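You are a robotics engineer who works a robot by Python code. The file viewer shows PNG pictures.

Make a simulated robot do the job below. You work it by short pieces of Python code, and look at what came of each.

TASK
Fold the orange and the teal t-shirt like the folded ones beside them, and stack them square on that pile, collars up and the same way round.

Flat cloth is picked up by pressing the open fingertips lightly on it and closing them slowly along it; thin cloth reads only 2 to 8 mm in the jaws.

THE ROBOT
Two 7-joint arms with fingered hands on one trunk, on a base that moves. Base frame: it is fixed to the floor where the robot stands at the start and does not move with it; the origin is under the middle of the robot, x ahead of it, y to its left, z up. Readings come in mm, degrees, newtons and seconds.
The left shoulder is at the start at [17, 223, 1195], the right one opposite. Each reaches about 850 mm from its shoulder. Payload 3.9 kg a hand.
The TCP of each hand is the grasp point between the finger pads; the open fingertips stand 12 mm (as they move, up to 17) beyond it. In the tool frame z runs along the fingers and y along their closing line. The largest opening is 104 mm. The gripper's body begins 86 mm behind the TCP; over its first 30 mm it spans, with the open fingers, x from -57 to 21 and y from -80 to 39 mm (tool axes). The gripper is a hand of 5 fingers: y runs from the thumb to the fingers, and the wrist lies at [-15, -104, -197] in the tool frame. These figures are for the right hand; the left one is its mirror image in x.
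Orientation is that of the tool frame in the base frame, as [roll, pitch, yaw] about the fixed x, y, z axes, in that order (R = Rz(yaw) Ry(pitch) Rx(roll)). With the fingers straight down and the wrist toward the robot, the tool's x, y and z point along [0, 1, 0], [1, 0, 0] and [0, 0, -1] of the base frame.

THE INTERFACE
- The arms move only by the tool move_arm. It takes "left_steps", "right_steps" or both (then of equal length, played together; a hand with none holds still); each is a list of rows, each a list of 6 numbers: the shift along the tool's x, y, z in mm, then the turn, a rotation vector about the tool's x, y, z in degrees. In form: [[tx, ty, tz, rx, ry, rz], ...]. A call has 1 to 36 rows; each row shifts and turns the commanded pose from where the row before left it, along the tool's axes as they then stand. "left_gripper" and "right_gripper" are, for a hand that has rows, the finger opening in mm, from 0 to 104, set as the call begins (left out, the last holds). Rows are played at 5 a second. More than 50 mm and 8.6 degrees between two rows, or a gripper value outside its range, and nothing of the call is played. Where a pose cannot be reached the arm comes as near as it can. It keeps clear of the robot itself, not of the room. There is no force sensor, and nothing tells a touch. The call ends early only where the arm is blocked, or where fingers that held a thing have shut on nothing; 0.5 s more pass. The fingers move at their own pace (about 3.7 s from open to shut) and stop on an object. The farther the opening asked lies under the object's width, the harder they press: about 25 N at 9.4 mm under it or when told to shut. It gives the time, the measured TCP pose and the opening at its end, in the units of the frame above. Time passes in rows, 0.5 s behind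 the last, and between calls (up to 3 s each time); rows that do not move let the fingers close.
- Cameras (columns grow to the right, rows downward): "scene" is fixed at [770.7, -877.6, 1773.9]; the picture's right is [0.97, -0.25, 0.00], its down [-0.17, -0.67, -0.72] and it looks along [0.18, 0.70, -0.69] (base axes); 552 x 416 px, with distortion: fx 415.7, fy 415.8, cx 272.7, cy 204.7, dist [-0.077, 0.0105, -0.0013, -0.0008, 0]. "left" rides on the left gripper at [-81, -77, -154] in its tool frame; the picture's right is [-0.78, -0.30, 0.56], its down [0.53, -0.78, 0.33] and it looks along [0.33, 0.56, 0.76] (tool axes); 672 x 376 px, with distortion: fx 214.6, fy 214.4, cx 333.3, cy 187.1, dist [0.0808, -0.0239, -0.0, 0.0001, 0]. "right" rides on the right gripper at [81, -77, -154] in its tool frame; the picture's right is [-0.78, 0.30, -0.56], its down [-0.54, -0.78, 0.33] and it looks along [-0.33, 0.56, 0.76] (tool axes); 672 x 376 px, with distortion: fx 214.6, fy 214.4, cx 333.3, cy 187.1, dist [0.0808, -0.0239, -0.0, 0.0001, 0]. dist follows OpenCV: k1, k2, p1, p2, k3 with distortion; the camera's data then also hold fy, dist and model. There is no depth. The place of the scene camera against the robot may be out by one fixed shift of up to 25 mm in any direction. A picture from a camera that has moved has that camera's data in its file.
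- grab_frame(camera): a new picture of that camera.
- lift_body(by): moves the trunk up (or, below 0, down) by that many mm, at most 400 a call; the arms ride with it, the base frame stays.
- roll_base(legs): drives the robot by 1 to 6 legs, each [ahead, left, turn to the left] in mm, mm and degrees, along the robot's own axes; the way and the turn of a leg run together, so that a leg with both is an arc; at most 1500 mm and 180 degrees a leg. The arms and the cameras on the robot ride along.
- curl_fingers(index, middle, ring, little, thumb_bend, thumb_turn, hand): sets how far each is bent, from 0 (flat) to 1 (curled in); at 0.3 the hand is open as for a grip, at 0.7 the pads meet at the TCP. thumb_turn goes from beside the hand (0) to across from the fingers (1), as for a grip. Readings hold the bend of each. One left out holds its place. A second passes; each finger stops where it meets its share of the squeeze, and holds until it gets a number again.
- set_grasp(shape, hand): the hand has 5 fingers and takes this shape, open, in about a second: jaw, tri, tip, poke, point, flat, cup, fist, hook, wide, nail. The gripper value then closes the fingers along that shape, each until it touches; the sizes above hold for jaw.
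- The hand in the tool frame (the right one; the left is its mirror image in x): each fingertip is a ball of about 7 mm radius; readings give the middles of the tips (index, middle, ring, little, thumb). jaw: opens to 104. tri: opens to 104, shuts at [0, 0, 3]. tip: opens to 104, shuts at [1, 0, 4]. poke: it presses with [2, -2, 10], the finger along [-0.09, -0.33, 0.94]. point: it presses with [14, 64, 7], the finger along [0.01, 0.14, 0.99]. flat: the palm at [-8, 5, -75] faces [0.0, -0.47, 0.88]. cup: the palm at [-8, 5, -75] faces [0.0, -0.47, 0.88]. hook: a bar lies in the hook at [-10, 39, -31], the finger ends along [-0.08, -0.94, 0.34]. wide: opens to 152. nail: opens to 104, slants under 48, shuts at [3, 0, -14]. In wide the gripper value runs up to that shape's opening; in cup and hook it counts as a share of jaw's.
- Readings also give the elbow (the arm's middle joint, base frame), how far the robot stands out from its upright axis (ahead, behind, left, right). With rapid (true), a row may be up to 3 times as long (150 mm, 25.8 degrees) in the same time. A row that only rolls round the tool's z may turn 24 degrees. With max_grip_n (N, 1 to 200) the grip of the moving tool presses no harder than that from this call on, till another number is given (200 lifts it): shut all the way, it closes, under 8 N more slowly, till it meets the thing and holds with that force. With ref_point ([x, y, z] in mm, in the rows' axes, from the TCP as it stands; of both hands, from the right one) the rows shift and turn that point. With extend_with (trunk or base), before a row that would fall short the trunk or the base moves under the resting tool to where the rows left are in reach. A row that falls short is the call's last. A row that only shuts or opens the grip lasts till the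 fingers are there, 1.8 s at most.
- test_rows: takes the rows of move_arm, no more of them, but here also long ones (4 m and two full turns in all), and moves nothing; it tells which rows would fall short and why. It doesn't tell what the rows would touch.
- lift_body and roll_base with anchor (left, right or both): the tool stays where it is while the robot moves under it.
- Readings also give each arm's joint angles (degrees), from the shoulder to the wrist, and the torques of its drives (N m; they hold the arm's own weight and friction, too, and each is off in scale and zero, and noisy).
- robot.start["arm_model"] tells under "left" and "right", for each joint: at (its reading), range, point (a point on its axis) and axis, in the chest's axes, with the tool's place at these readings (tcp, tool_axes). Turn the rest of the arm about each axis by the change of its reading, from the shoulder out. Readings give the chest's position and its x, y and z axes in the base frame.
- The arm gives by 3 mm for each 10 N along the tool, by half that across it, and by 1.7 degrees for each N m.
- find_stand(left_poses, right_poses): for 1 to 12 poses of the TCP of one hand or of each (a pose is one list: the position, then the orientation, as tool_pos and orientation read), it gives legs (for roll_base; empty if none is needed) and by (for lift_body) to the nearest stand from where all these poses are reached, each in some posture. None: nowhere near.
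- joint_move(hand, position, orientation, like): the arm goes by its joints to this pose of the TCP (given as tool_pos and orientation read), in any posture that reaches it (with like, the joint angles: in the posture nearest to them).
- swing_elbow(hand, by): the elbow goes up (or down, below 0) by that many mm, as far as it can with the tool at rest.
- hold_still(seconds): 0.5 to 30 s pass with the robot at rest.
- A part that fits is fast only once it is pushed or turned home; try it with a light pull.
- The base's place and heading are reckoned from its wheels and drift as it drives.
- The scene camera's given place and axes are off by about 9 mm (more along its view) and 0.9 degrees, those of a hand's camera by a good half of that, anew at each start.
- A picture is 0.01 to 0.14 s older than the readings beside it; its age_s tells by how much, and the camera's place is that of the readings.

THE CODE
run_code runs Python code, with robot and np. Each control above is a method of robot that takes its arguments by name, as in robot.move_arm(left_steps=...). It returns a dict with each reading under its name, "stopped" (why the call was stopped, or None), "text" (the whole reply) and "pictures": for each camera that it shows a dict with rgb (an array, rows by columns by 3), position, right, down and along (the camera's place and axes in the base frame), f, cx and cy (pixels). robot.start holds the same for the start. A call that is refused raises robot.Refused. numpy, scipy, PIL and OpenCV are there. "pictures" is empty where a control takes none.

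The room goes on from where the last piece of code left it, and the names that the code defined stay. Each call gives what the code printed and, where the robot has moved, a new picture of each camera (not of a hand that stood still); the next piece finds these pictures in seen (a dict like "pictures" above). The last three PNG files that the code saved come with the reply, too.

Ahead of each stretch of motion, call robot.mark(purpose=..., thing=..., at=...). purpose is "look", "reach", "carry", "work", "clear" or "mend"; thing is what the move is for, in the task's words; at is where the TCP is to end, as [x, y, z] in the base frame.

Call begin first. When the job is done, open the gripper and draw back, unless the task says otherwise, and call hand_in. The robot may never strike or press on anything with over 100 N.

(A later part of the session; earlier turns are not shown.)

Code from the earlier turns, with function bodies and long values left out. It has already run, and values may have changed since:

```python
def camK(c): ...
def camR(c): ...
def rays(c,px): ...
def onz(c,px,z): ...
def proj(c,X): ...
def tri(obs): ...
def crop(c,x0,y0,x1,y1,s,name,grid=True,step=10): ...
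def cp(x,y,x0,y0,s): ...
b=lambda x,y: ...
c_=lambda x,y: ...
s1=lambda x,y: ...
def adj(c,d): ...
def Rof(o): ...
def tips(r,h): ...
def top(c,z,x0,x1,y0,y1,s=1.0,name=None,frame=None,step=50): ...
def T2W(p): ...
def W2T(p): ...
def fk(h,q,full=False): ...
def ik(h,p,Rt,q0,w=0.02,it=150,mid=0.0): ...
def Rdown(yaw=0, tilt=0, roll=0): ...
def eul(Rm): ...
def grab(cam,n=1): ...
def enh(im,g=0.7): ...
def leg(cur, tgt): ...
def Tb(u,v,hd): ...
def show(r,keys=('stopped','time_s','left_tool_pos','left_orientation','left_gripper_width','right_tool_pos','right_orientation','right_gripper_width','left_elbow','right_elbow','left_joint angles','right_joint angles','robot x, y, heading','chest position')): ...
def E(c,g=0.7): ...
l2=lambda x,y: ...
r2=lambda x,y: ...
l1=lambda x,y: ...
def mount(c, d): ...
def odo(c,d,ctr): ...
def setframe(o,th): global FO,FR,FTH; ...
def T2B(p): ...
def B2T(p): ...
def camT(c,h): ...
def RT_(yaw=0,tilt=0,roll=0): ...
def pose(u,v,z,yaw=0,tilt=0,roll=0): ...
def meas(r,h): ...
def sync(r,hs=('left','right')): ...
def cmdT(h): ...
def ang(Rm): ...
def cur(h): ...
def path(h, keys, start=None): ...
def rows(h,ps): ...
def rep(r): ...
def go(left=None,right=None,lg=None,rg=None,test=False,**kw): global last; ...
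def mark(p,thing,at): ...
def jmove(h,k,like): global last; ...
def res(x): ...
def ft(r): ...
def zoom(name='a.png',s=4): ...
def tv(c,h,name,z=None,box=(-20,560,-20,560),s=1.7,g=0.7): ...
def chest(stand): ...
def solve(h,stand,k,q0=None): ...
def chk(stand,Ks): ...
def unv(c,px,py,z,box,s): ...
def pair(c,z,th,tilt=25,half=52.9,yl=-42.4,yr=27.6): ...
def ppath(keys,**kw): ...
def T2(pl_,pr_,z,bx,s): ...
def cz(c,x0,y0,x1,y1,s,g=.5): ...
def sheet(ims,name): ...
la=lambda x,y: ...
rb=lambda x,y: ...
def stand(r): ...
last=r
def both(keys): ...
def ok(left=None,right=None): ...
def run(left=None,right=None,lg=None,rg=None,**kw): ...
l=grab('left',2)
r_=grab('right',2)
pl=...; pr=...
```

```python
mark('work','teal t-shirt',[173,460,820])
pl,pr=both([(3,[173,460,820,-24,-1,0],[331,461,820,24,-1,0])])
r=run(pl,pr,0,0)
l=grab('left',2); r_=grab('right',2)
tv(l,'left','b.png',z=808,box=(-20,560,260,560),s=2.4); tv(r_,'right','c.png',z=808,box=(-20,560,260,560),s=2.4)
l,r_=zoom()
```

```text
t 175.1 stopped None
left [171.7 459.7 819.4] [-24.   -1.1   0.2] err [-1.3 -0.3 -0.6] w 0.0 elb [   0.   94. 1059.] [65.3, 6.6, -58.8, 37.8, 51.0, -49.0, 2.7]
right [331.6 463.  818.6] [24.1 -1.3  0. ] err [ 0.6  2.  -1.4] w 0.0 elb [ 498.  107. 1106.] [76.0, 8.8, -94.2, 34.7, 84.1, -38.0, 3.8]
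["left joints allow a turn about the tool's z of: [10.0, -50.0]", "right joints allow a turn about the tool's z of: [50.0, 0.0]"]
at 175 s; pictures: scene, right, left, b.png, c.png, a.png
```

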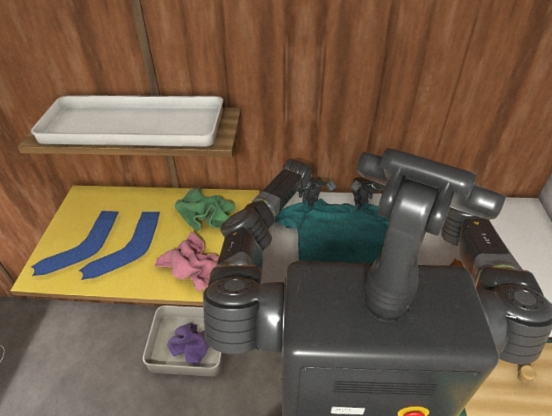

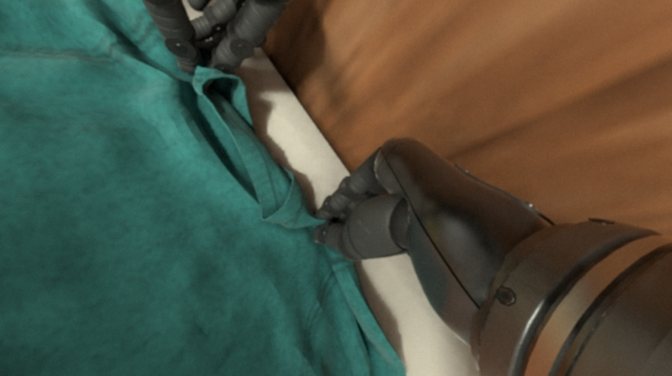

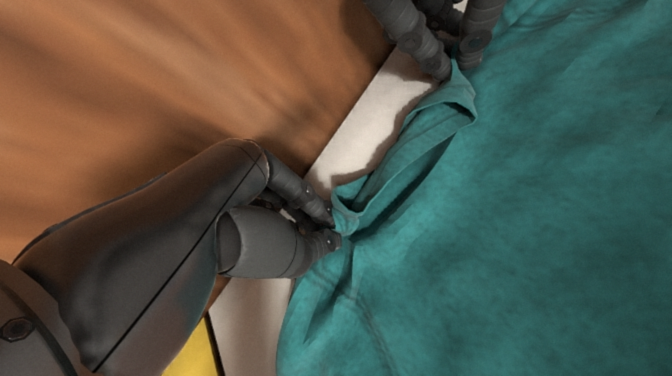

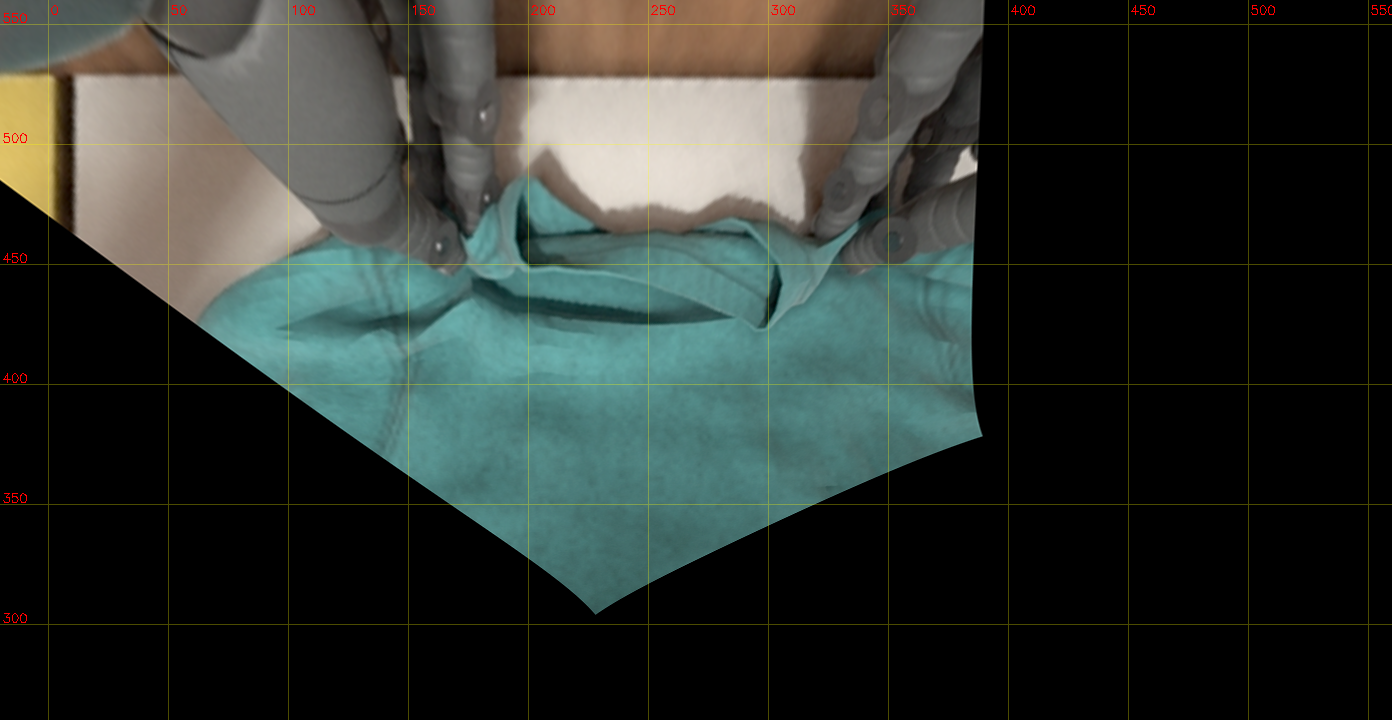

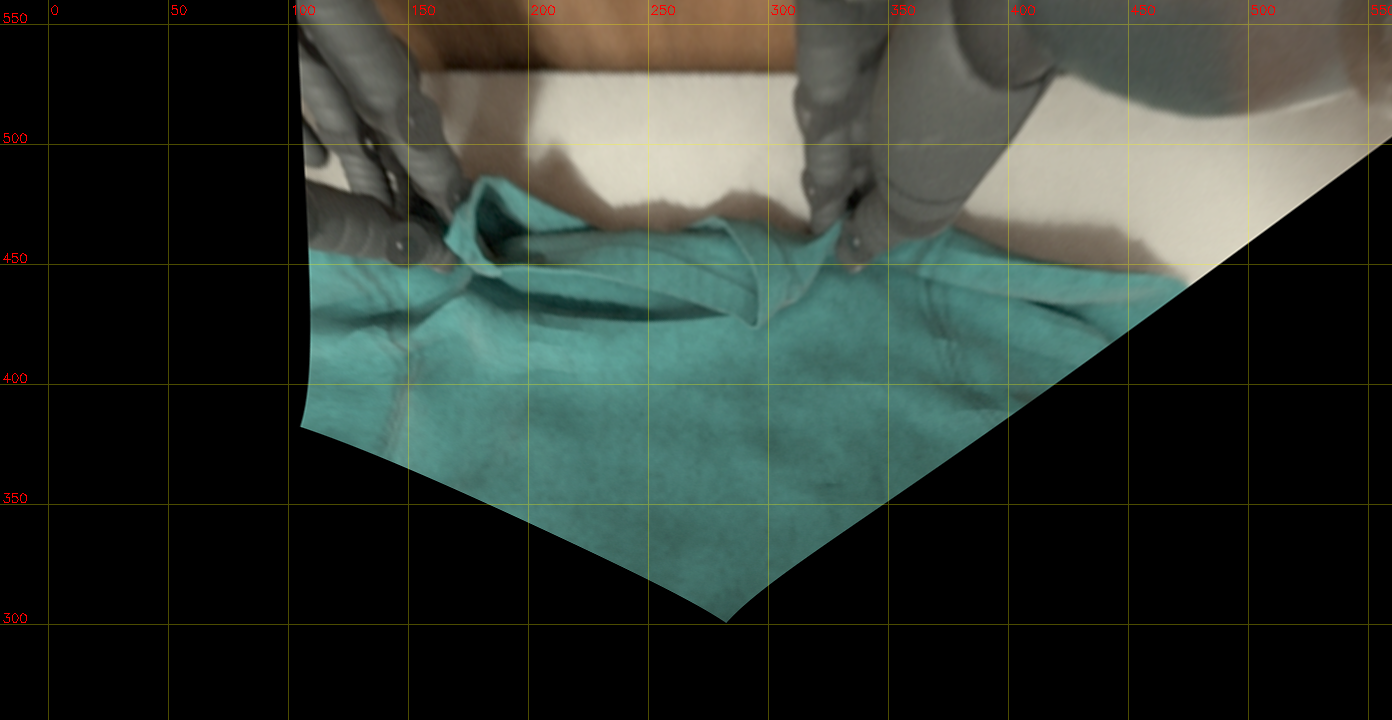

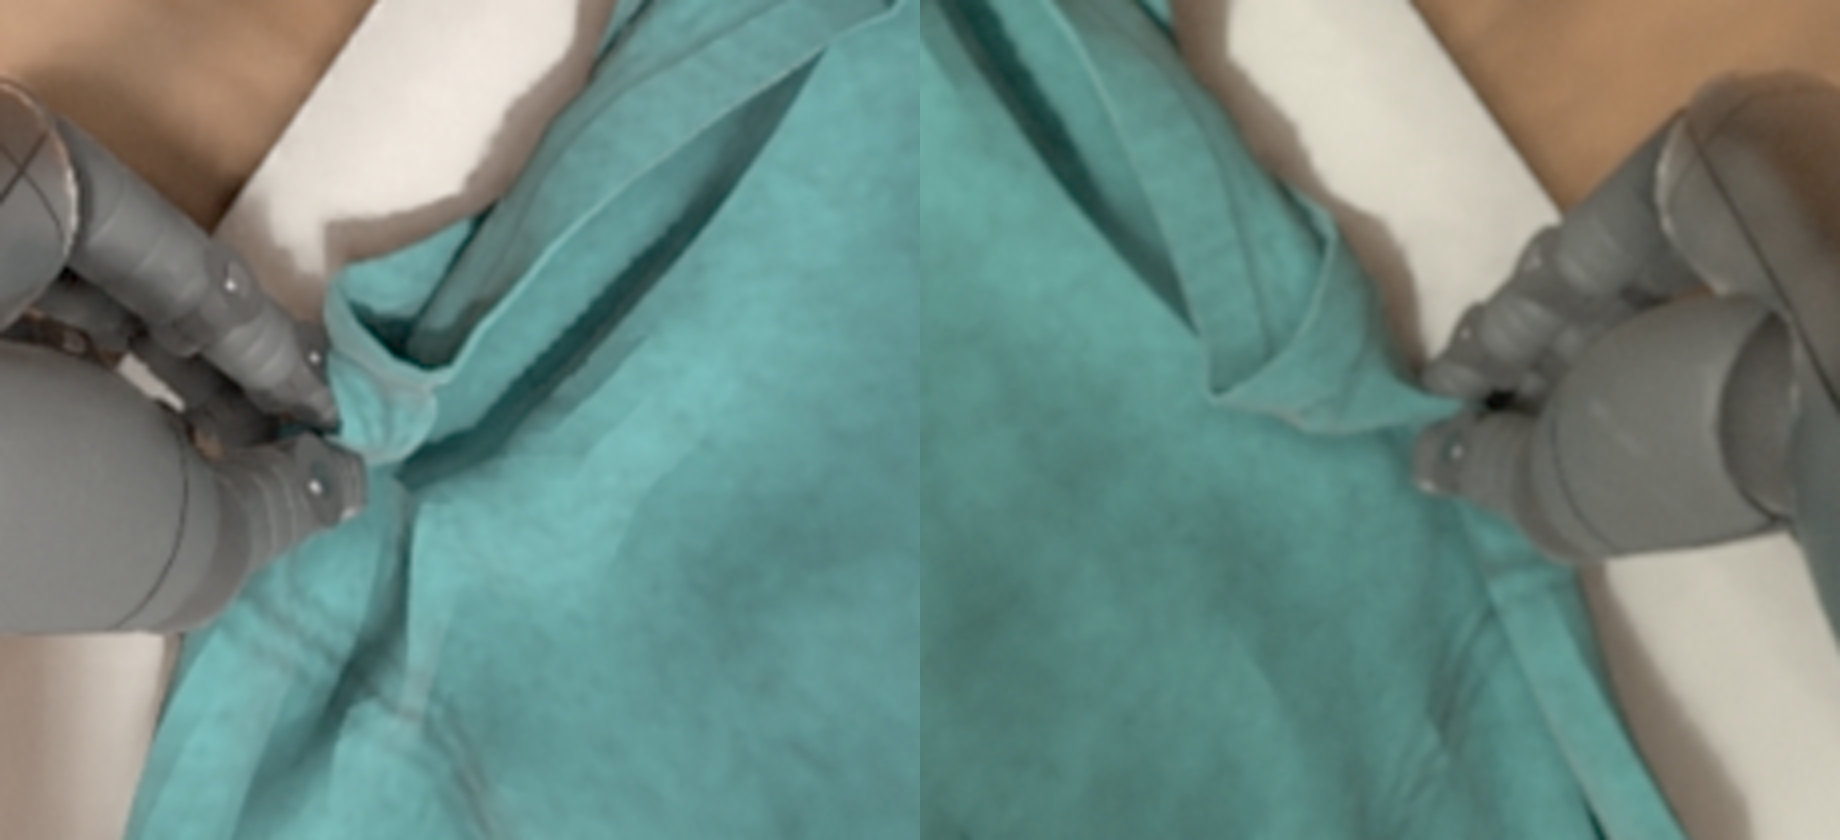

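```python
mark('clear','teal t-shirt',[180,482,820])
pl,pr=both([(4,[177,471,820,-25,6,0],[327,471,820,25,6,0]),(3,[182,483,819,-28,14,0],[321,482,819,28,14,0])])
r=run(pl,pr,26,26)
l=grab('left',2); r_=grab('right',2)
tv(l,'left','b.png',z=808,box=(-20,560,260,560),s=2.4); tv(r_,'right','c.png',z=808,box=(-20,560,260,560),s=2.4)
l,r_=zoom()
```

```text
t 177.1 stopped None
left [181.1 482.7 818.3] [-27.9  13.7  -0.2] err [-0.9 -0.3 -0.7] w 26.0 elb [ -19.   82. 1037.] [60.9, 9.9, -58.3, 41.6, 54.7, -32.1, -3.8]
right [322.  484.1 818.4] [28.1 13.7 -0.3] err [ 1.   2.1 -0.6] w 27.8 elb [ 523.   98. 1089.] [72.9, 13.3, -94.5, 40.5, 82.8, -19.8, 1.6]
["left joints allow a turn about the tool's z of: [0.0, 0.0]", "right joints allow a turn about the tool's z of: [0.0, 0.0]"]
at 177 s; pictures: scene, right, left, b.png, c.png, a.png
```

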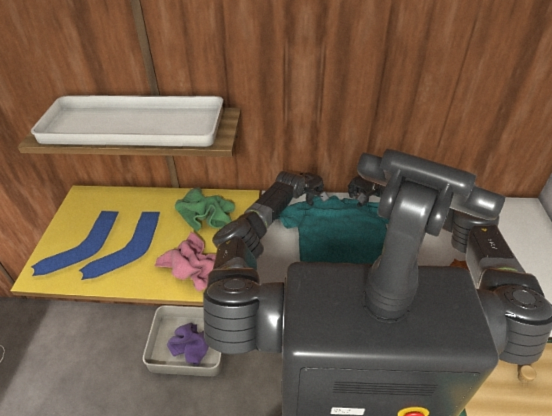

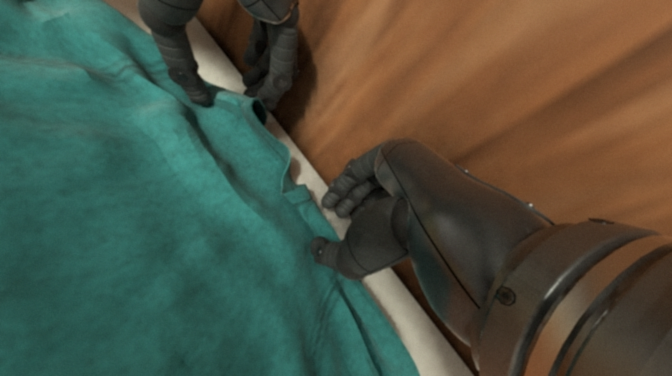

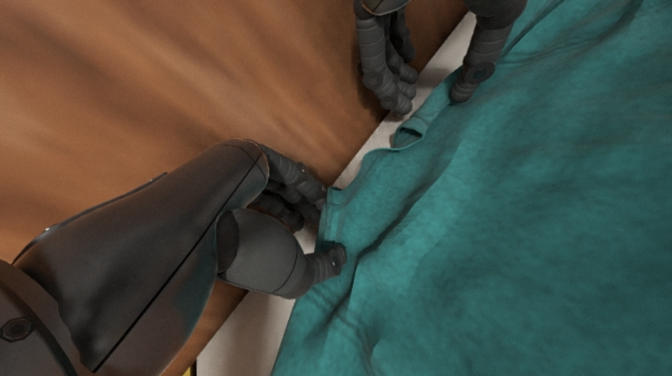

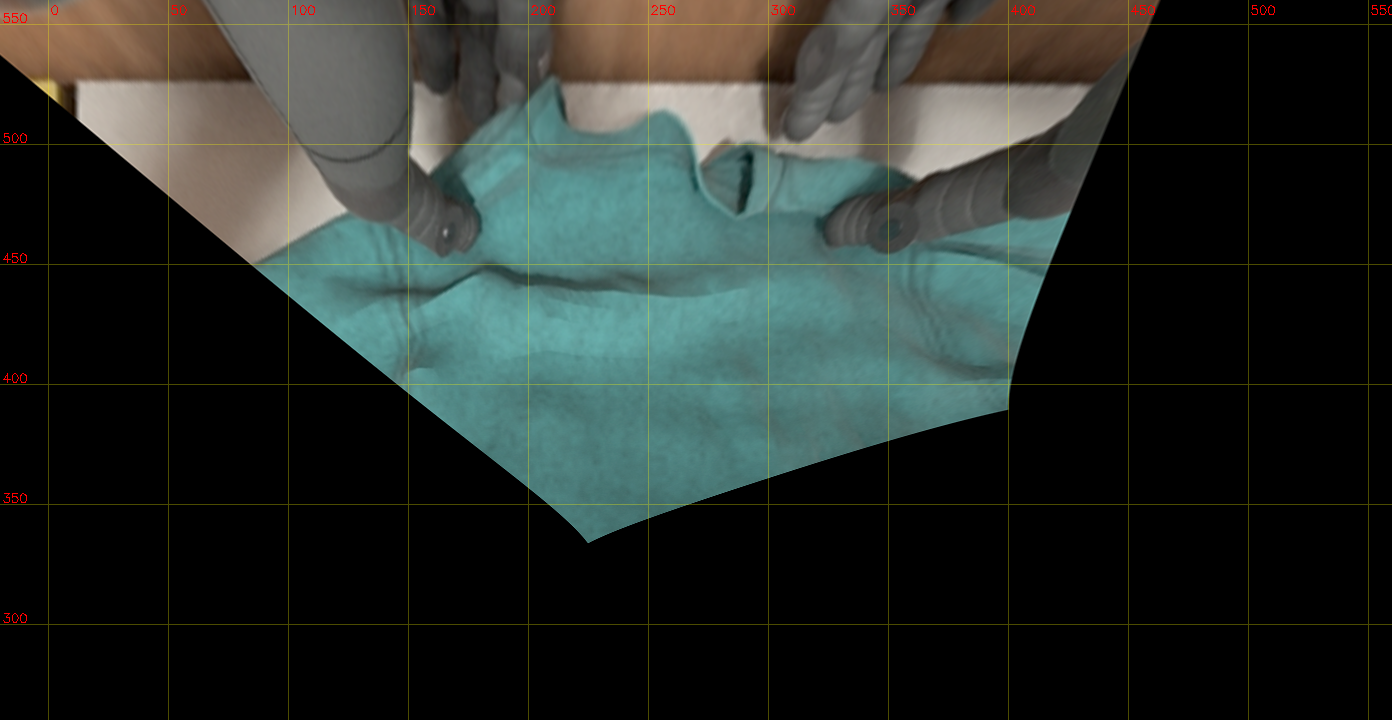

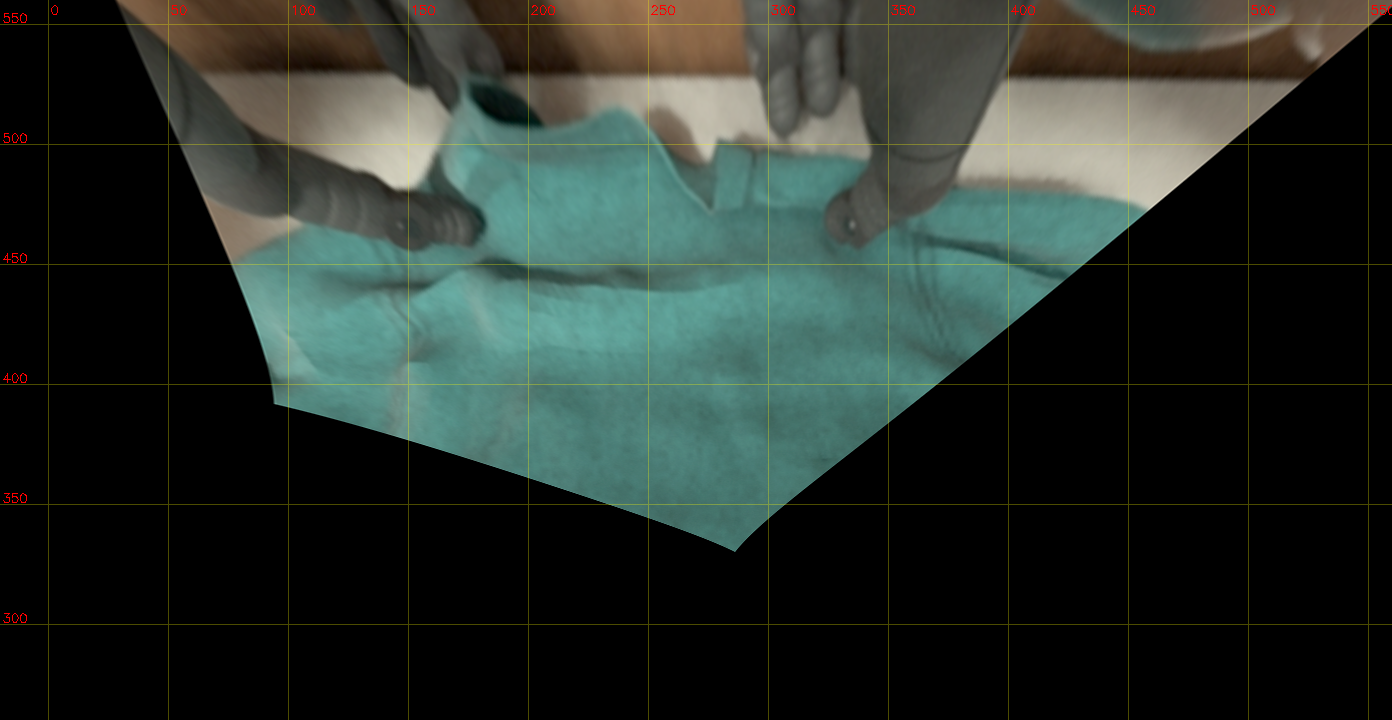

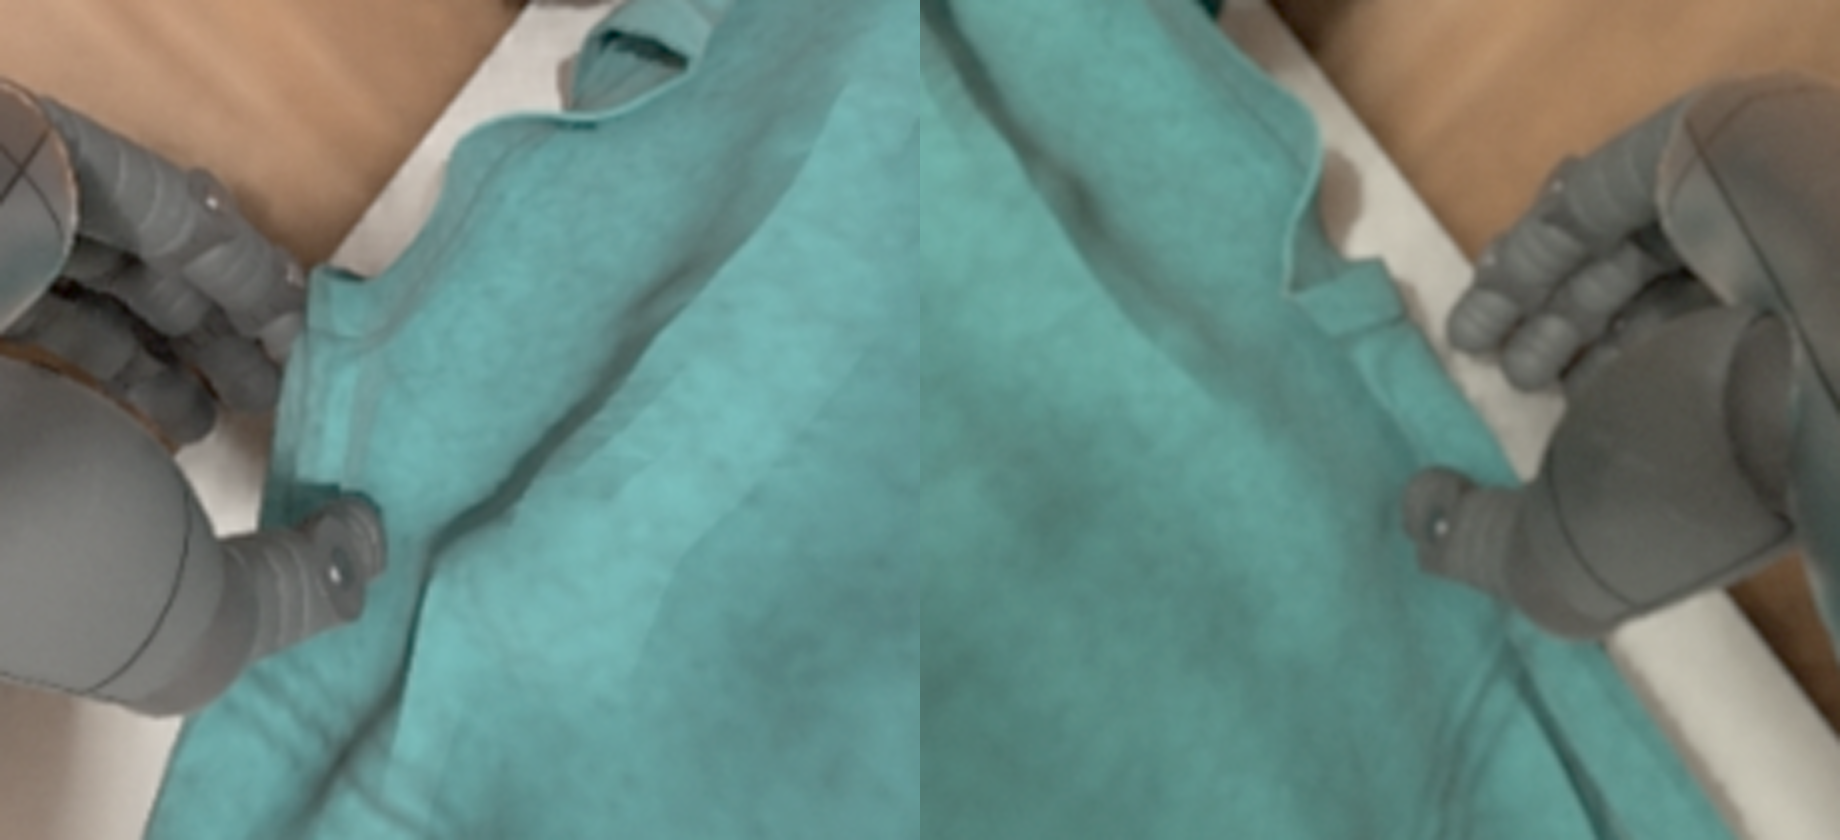

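```python
mark('work','teal t-shirt',[171,483,819])
pl,pr=both([(3,[172,483,819.5,-26,14,0],[334,484,819.5,26,14,0]),(2,[170,478,850,-26,14,0],[336,478,850,26,14,0])])
r=run(pl,pr,26,26)
mark('reach','teal t-shirt',[170,290,960])
pl,pr=both([(2,[170,440,900,-24,14,0],[345,440,900,24,14,0]),(5,[165,290,960,-22,10,0],[365,290,960,22,10,0])])
r=run(pl,pr,40,40)
l=grab('left',2); r_=grab('right',2)
tv(l,'left','b.png',z=805,box=(-20,560,60,560),s=1.9); tv(r_,'right','c.png',z=805,box=(-20,560,60,560),s=1.9)
```

```text
t 179.4 stopped None
left [169.3 477.2 849.7] [-26.1  13.7  -0.1] err [-0.7 -0.8 -0.3] w 26.3 elb [ -46.   78. 1039.] [60.8, 14.6, -57.7, 52.1, 48.2, -37.8, 5.9]
right [336.1 478.7 848.9] [26.3 13.9 -0.1] err [ 0.1  0.7 -1.1] w 26.8 elb [ 555.   97. 1110.] [76.7, 19.0, -96.5, 51.1, 71.6, -22.2, 17.5]
["left joints allow a turn about the tool's z of: [30.0, -80.0]", "right joints allow a turn about the tool's z of: [0.0, 0.0]"]
t 181.5 stopped None
left [164.4 290.6 960.1] [-21.8   9.7   0.1] err [-0.6  0.6  0.1] w 39.1 elb [-148.   29. 1034.] [54.6, 33.9, -54.3, 112.4, 34.7, -76.0, 40.5]
right [364.9 290.4 958.9] [22.1  9.7 -0.2] err [-0.1  0.4 -1.1] w 39.5 elb [ 695.   25. 1170.] [86.2, 47.6, -93.9, 113.2, 44.8, -53.8, 58.5]
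["left joints allow a turn about the tool's z of: [200.0, -60.0]", "right joints allow a turn about the tool's z of: [130.0, -200.0]"]
at 181 s; pictures: scene, right, left, b.png, c.png
```

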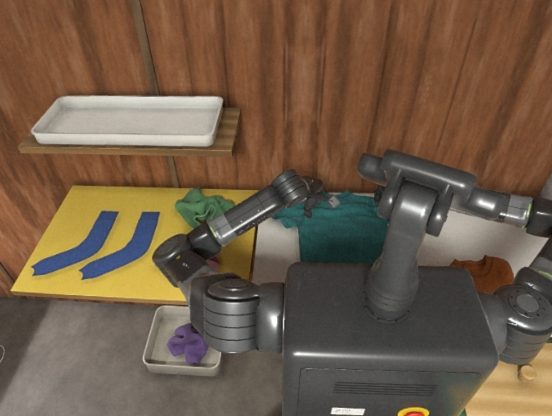

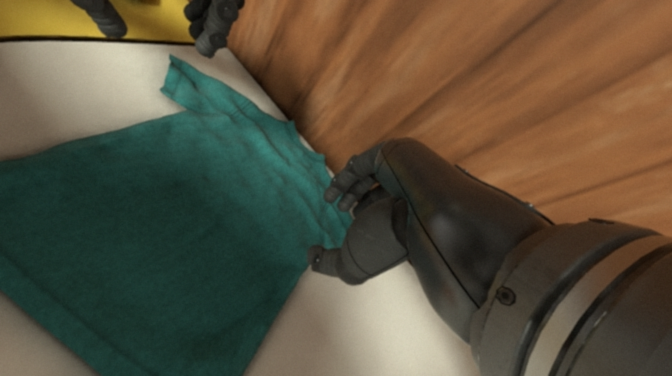

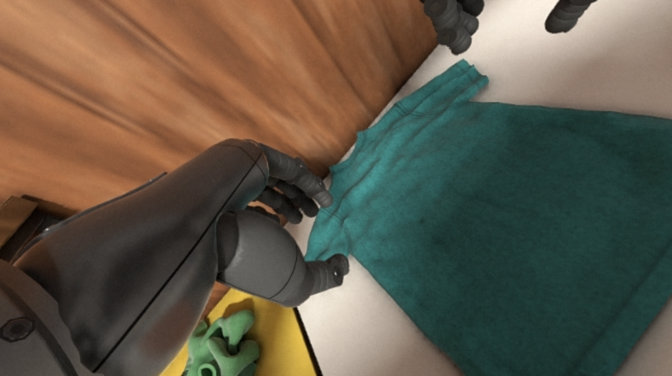

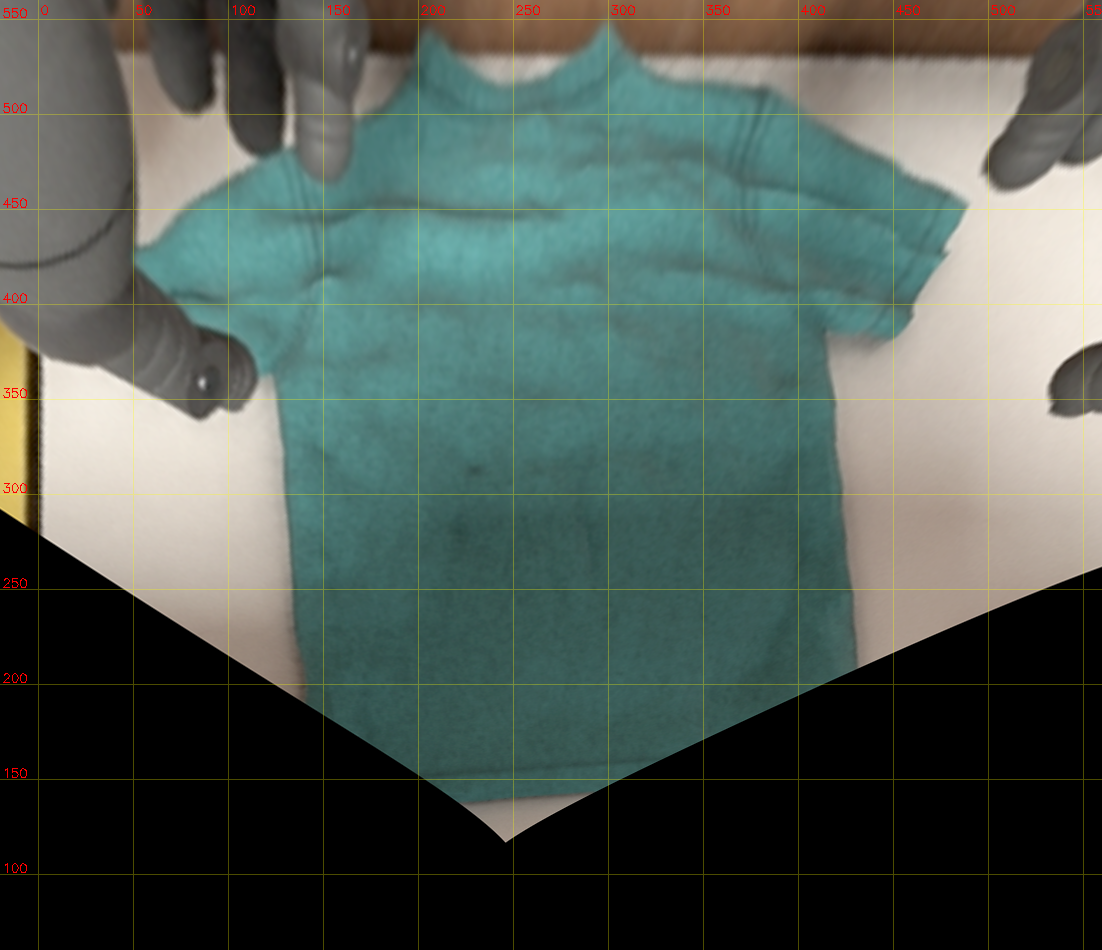

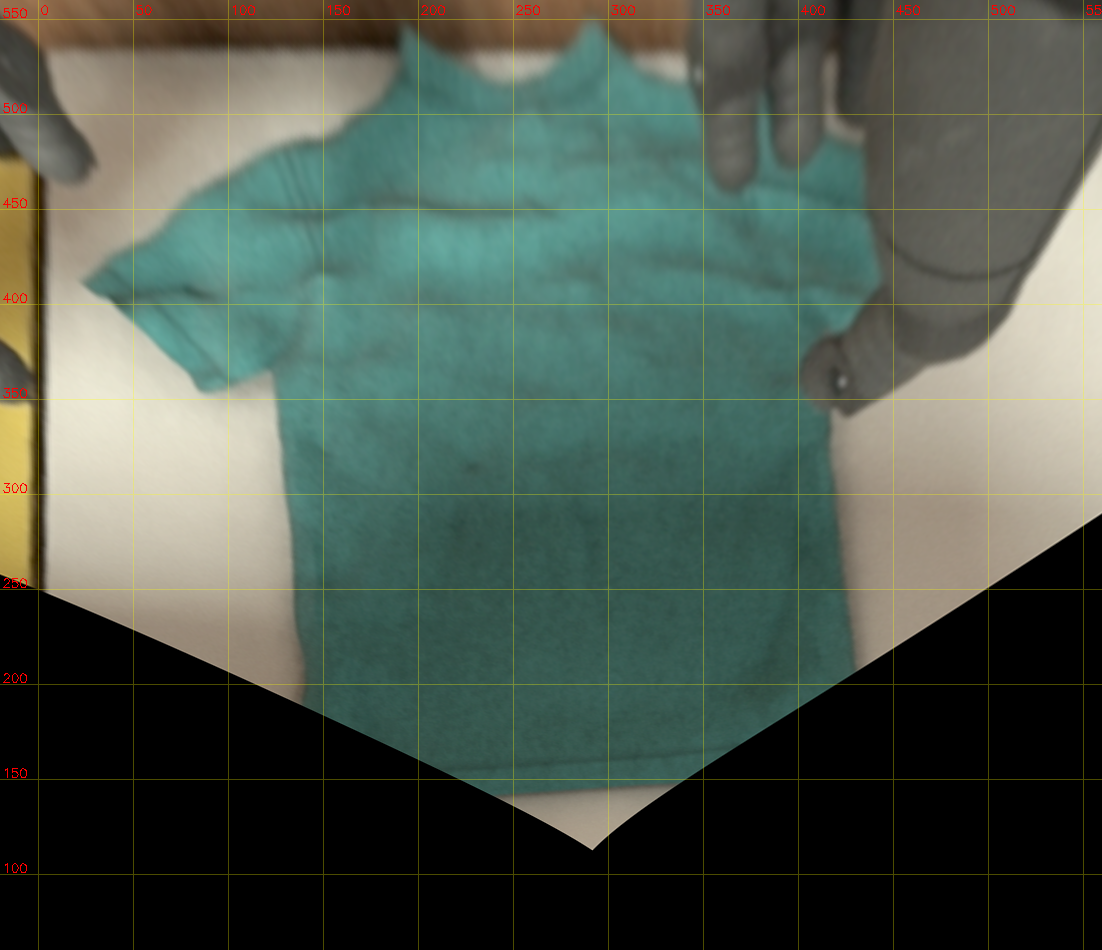

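```python
print(stand(last)); print({k:last[k] for k in last if k not in('text','pictures')})
import inspect
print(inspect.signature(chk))
st=stand(last)
chk(st,[('press',[185,185,813,-22,0,0],[388,203,813,22,0,0]),
('drag',[175,105,813,-27,0,0],[379,105,813,17,0,0]),
('Rgrip',[410,85,811,-90,0,0],[480,330,811,90,0,0]),
('Rend',[300,85,822,-90,18,0],[240,330,822,90,-18,0]),
('Lgrip',[75,330,811,-90,0,0],[145,85,811,90,0,0]),
('Lend',[310,330,822,-90,-18,0],[250,85,822,90,18,0]),
('sh',[220,410,812,-24,0,0],[335,410,812,24,0,0]),
('shpeak',[220,250,950,-24,0,0],[335,250,950,24,0,0]),
('shend',[220,85,834,-30,18,0],[335,85,834,30,18,0]),
('sweep',[220,25,834,-30,10,0],[335,25,834,30,10,0]),
])
```

```text
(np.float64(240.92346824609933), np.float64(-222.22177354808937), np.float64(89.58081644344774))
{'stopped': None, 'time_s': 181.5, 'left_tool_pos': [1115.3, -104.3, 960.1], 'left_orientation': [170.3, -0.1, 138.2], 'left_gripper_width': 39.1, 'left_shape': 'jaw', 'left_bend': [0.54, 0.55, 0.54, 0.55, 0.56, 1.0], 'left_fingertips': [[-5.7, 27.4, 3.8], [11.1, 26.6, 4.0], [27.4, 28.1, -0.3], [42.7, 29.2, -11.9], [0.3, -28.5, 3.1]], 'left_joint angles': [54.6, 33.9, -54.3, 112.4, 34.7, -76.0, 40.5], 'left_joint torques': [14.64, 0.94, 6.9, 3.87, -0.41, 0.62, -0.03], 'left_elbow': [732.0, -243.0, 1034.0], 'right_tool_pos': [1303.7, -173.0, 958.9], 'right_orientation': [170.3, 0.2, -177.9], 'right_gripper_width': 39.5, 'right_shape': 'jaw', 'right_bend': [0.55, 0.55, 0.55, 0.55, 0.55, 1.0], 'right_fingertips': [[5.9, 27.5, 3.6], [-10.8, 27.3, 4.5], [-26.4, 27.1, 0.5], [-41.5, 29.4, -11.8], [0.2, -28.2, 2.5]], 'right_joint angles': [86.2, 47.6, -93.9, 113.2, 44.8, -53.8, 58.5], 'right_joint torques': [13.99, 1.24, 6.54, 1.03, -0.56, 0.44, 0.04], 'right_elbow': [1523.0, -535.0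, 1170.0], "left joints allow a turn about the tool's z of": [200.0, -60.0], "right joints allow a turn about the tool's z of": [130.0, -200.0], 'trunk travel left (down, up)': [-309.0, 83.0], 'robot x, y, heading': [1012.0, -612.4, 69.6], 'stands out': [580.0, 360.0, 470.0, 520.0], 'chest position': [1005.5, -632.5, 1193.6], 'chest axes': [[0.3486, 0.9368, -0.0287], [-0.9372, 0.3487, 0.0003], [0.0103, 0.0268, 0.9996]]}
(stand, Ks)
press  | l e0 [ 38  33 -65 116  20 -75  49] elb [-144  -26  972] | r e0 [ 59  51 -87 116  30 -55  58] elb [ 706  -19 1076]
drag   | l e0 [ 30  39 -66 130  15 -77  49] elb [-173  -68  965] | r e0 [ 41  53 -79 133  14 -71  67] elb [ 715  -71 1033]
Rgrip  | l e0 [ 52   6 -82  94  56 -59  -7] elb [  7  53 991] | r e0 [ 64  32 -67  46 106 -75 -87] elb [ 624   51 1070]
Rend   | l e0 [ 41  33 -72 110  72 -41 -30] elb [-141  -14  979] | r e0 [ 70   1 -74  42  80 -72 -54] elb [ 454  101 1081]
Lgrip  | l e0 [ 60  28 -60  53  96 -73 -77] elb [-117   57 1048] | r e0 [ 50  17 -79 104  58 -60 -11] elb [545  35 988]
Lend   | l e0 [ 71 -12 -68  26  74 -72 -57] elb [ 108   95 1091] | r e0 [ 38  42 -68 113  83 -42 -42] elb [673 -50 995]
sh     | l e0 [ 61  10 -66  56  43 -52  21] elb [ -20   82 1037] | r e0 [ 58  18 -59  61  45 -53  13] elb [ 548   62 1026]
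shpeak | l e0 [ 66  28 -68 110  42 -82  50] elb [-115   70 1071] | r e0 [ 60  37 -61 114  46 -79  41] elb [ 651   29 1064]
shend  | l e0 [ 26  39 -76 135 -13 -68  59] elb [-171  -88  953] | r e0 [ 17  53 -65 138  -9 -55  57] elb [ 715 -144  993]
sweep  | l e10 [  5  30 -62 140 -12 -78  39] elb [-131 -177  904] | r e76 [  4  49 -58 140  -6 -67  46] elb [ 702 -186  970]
at 181 s; pictures: none, as the robot has not moved
```

```python
mark('reach','teal t-shirt',[185,185,812])
pl,pr=both([(4,[183,192,850,-22,0,0],[386,208,850,27,0,0]),(2,[185,185,822,-22,0,0],[388,203,822,27,0,0]),(2,[185,185,812,-22,0,0],[388,203,812,27,0,0])])
r=run(pl,pr,40,40)
mark('work','teal t-shirt',[175,120,812])
pl,pr=both([(7,[175,120,812,-27,0,0],[379,120,812,22,0,0])])
r=run(pl,pr,40,40)
l=grab('left',2); r_=grab('right',2)
tv(l,'left','b.png',z=805,box=(-20,560,0,560),s=1.7); tv(r_,'right','c.png',z=805,box=(-20,560,0,560),s=1.7)
```

```text
left step too long (np.float64(50.1068450521136), np.float64(3.9062499999999987)) 8
Traceback (most recent call last):
  File "code73", line 3, in <module>
    r=run(pl,pr,40,40)
  File "code62", line 12, in run
    assert ok(left,right),'not played'
           ~~^^^^^^^^^^^^
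AssertionError: not played
at 181 s; pictures: none, as the robot has not moved
```

```python
mark('reach','teal t-shirt',[185,185,812])
pl,pr=both([(5,[183,192,850,-22,0,0],[386,208,850,27,0,0]),(2,[185,185,822,-22,0,0],[388,203,822,27,0,0]),(2,[185,185,812,-22,0,0],[388,203,812,27,0,0])])
r=run(pl,pr,40,40)
mark('work','teal t-shirt',[175,120,812])
pl,pr=both([(7,[175,120,812,-27,0,0],[379,120,812,22,0,0])])
r=run(pl,pr,40,40)
l=grab('left',2); r_=grab('right',2)
tv(l,'left','b.png',z=805,box=(-20,560,0,560),s=1.7); tv(r_,'right','c.png',z=805,box=(-20,560,0,560),s=1.7)
```

```text
t 184.3 stopped None
left [184.8 183.8 813.3] [-21.8  -0.1  -0.1] err [-0.2 -1.2  1.3] w 39.6 elb [-146.  -25.  973.] [38.7, 33.4, -65.0, 116.5, 20.6, -74.8, 49.4]
right [388.1 202.4 813.7] [26.9  0.  -0.1] err [ 0.1 -0.6  1.7] w 38.4 elb [ 708.   -2. 1114.] [71.5, 50.8, -101.4, 115.3, 32.8, -47.9, 59.7]
["left joints allow a turn about the tool's z of: [220.0, -60.0]", "right joints allow a turn about the tool's z of: [130.0, -30.0]"]
t 186.3 stopped None
left [174.2 119.7 813.2] [-26.8   0.1   0.1] err [-0.8 -0.3  1.2] w 41.0 elb [-175.  -54.  976.] [34.3, 39.6, -68.1, 127.8, 17.1, -75.0, 50.7]
right [379.2 118.9 813.3] [21.9  0.2 -0.3] err [ 0.2 -1.1  1.3] w 37.4 elb [ 718.  -24. 1094.] [64.5, 53.5, -102.5, 131.0, 17.5, -62.2, 74.9]
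["left joints allow a turn about the tool's z of: [240.0, -50.0]", "right joints allow a turn about the tool's z of: [100.0, -50.0]"]
at 186 s; pictures: scene, right, left, b.png, c.png
```

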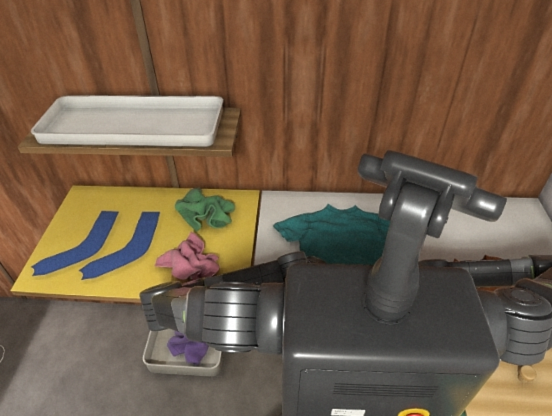

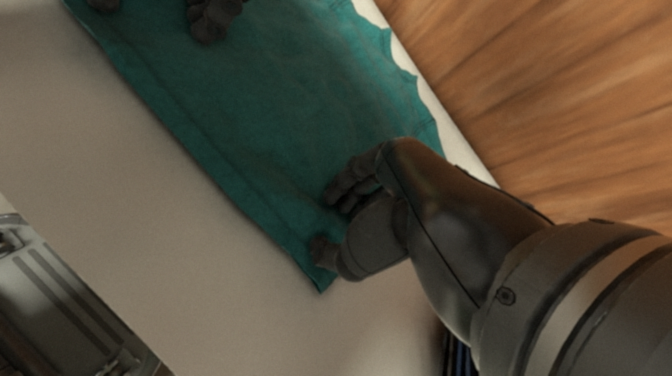

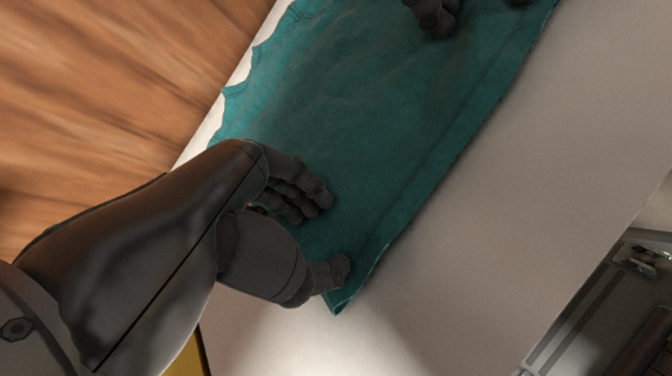

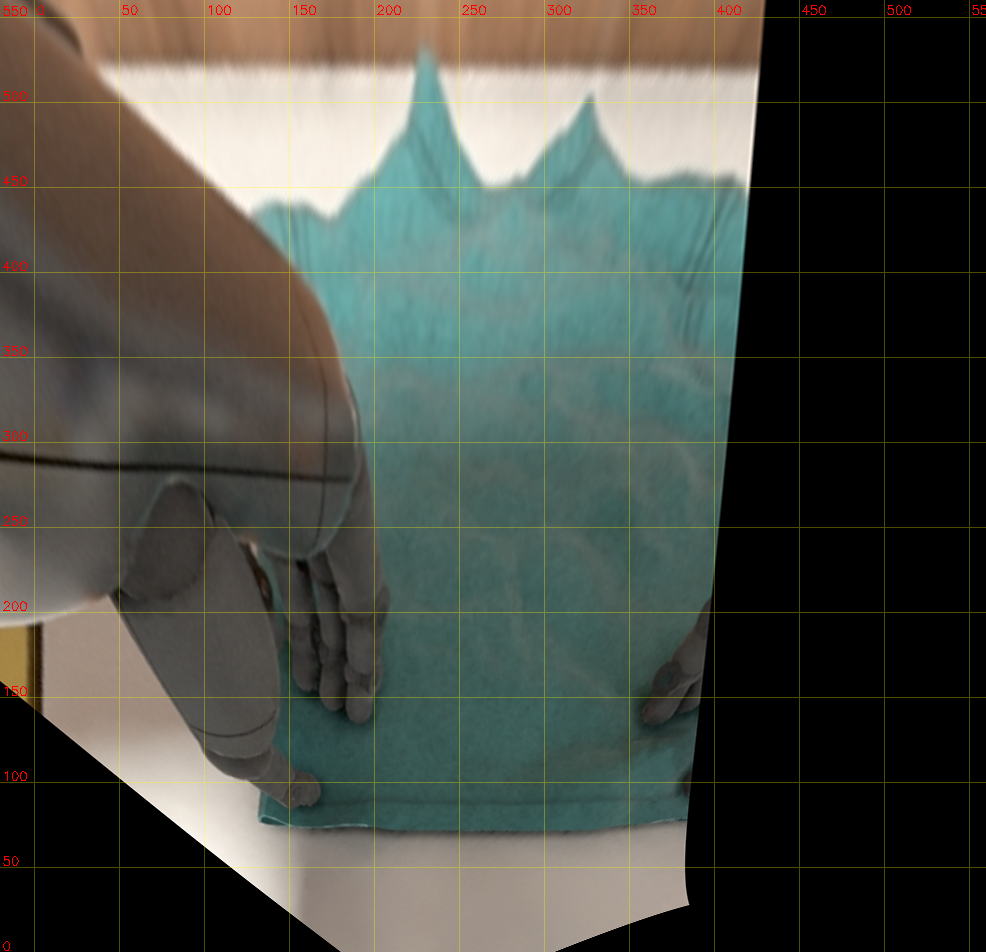

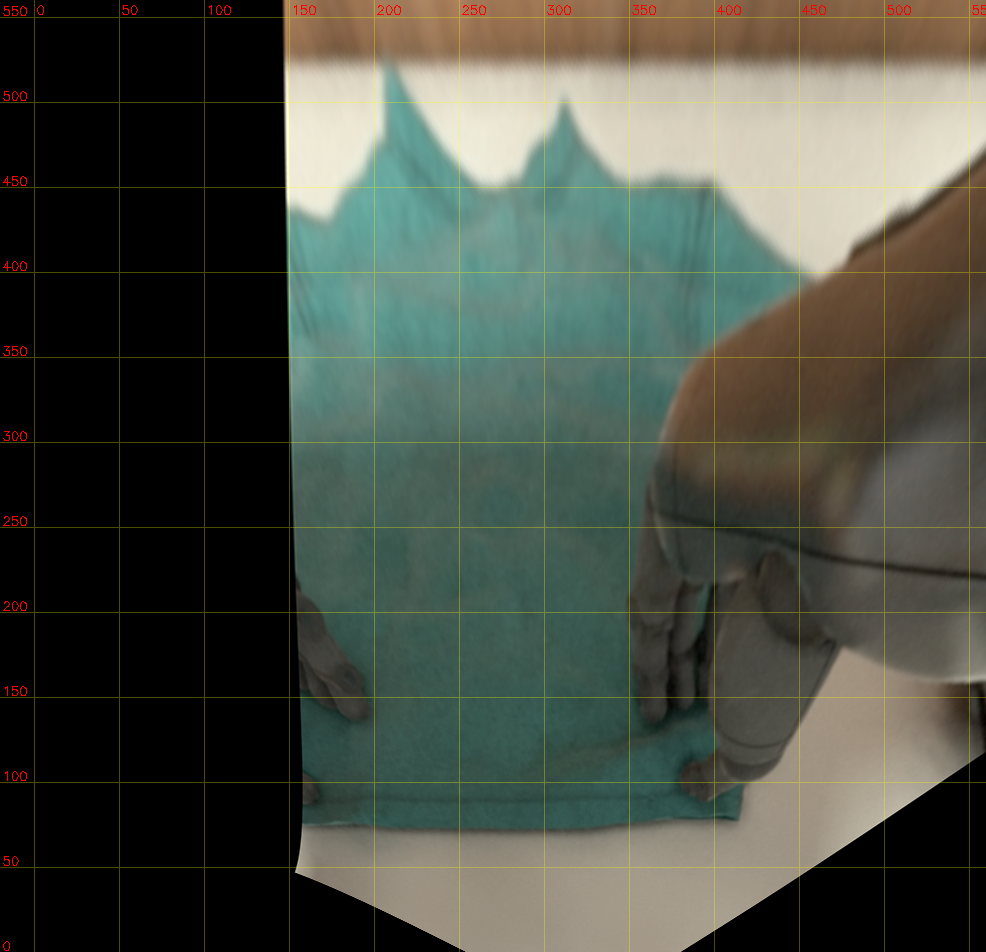

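```python
mark('reach','teal t-shirt',[478,335,880])
pl,pr=both([(2,[180,120,850,-30,0,0],[381,128,850,24,0,0]),(9,[392,97,880,-88,0,0],[478,335,885,62,0,0])])
r=run(pl,pr,36,36)
l=grab('left',2); r_=grab('right',2)
tv(l,'left','b.png',z=805,box=(0,600,0,560),s=1.7); tv(r_,'right','c.png',z=805,box=(0,600,0,560),s=1.7)
```

```text
left step too long (np.float64(39.3678010170828), np.float64(10.065019670383196)) 11
Traceback (most recent call last):
  File "code75", line 3, in <module>
    r=run(pl,pr,36,36)
  File "code62", line 12, in run
    assert ok(left,right),'not played'
           ~~^^^^^^^^^^^^
AssertionError: not played
at 186 s; pictures: none, as the robot has not moved
```

```python
mark('reach','teal t-shirt',[478,335,880])
pl,pr=both([(2,[180,120,850,-30,0,0],[381,128,850,24,0,0]),(11,[392,97,880,-88,0,0],[478,335,885,62,0,0])])
r=run(pl,pr,36,36)
l=grab('left',2); r_=grab('right',2)
tv(l,'left','b.png',z=805,box=(0,600,0,560),s=1.7); tv(r_,'right','c.png',z=805,box=(0,600,0,560),s=1.7)
```

```text
t 187.6 stopped stopped in row 4 (left hand): the held thing left the tool; the commanded pose is now the measured one
left [188.5 119.1 857.8] [-33.4  -0.2   0.2] err [-203.5   22.1  -22.2] w 35.0 elb [-169.  -29.  989.] [40.1, 38.3, -66.2, 131.2, 26.3, -79.0, 45.2]
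right [385.  138.8 858.7] [26.6 -0.3 -0.1] err [ -93.  -196.2  -26.3] w 35.6 elb [ 729.  -24. 1126.] [72.5, 56.6, -99.8, 131.9, 31.2, -58.6, 64.4]
["left joints allow a turn about the tool's z of: [230.0, -40.0]", "right joints allow a turn about the tool's z of: [110.0, -230.0]", 'stopped in row 4 (left hand): the held thing left the tool; the commanded pose is now the measured one']
!! resync
at 188 s; pictures: scene, right, left, b.png, c.png
```

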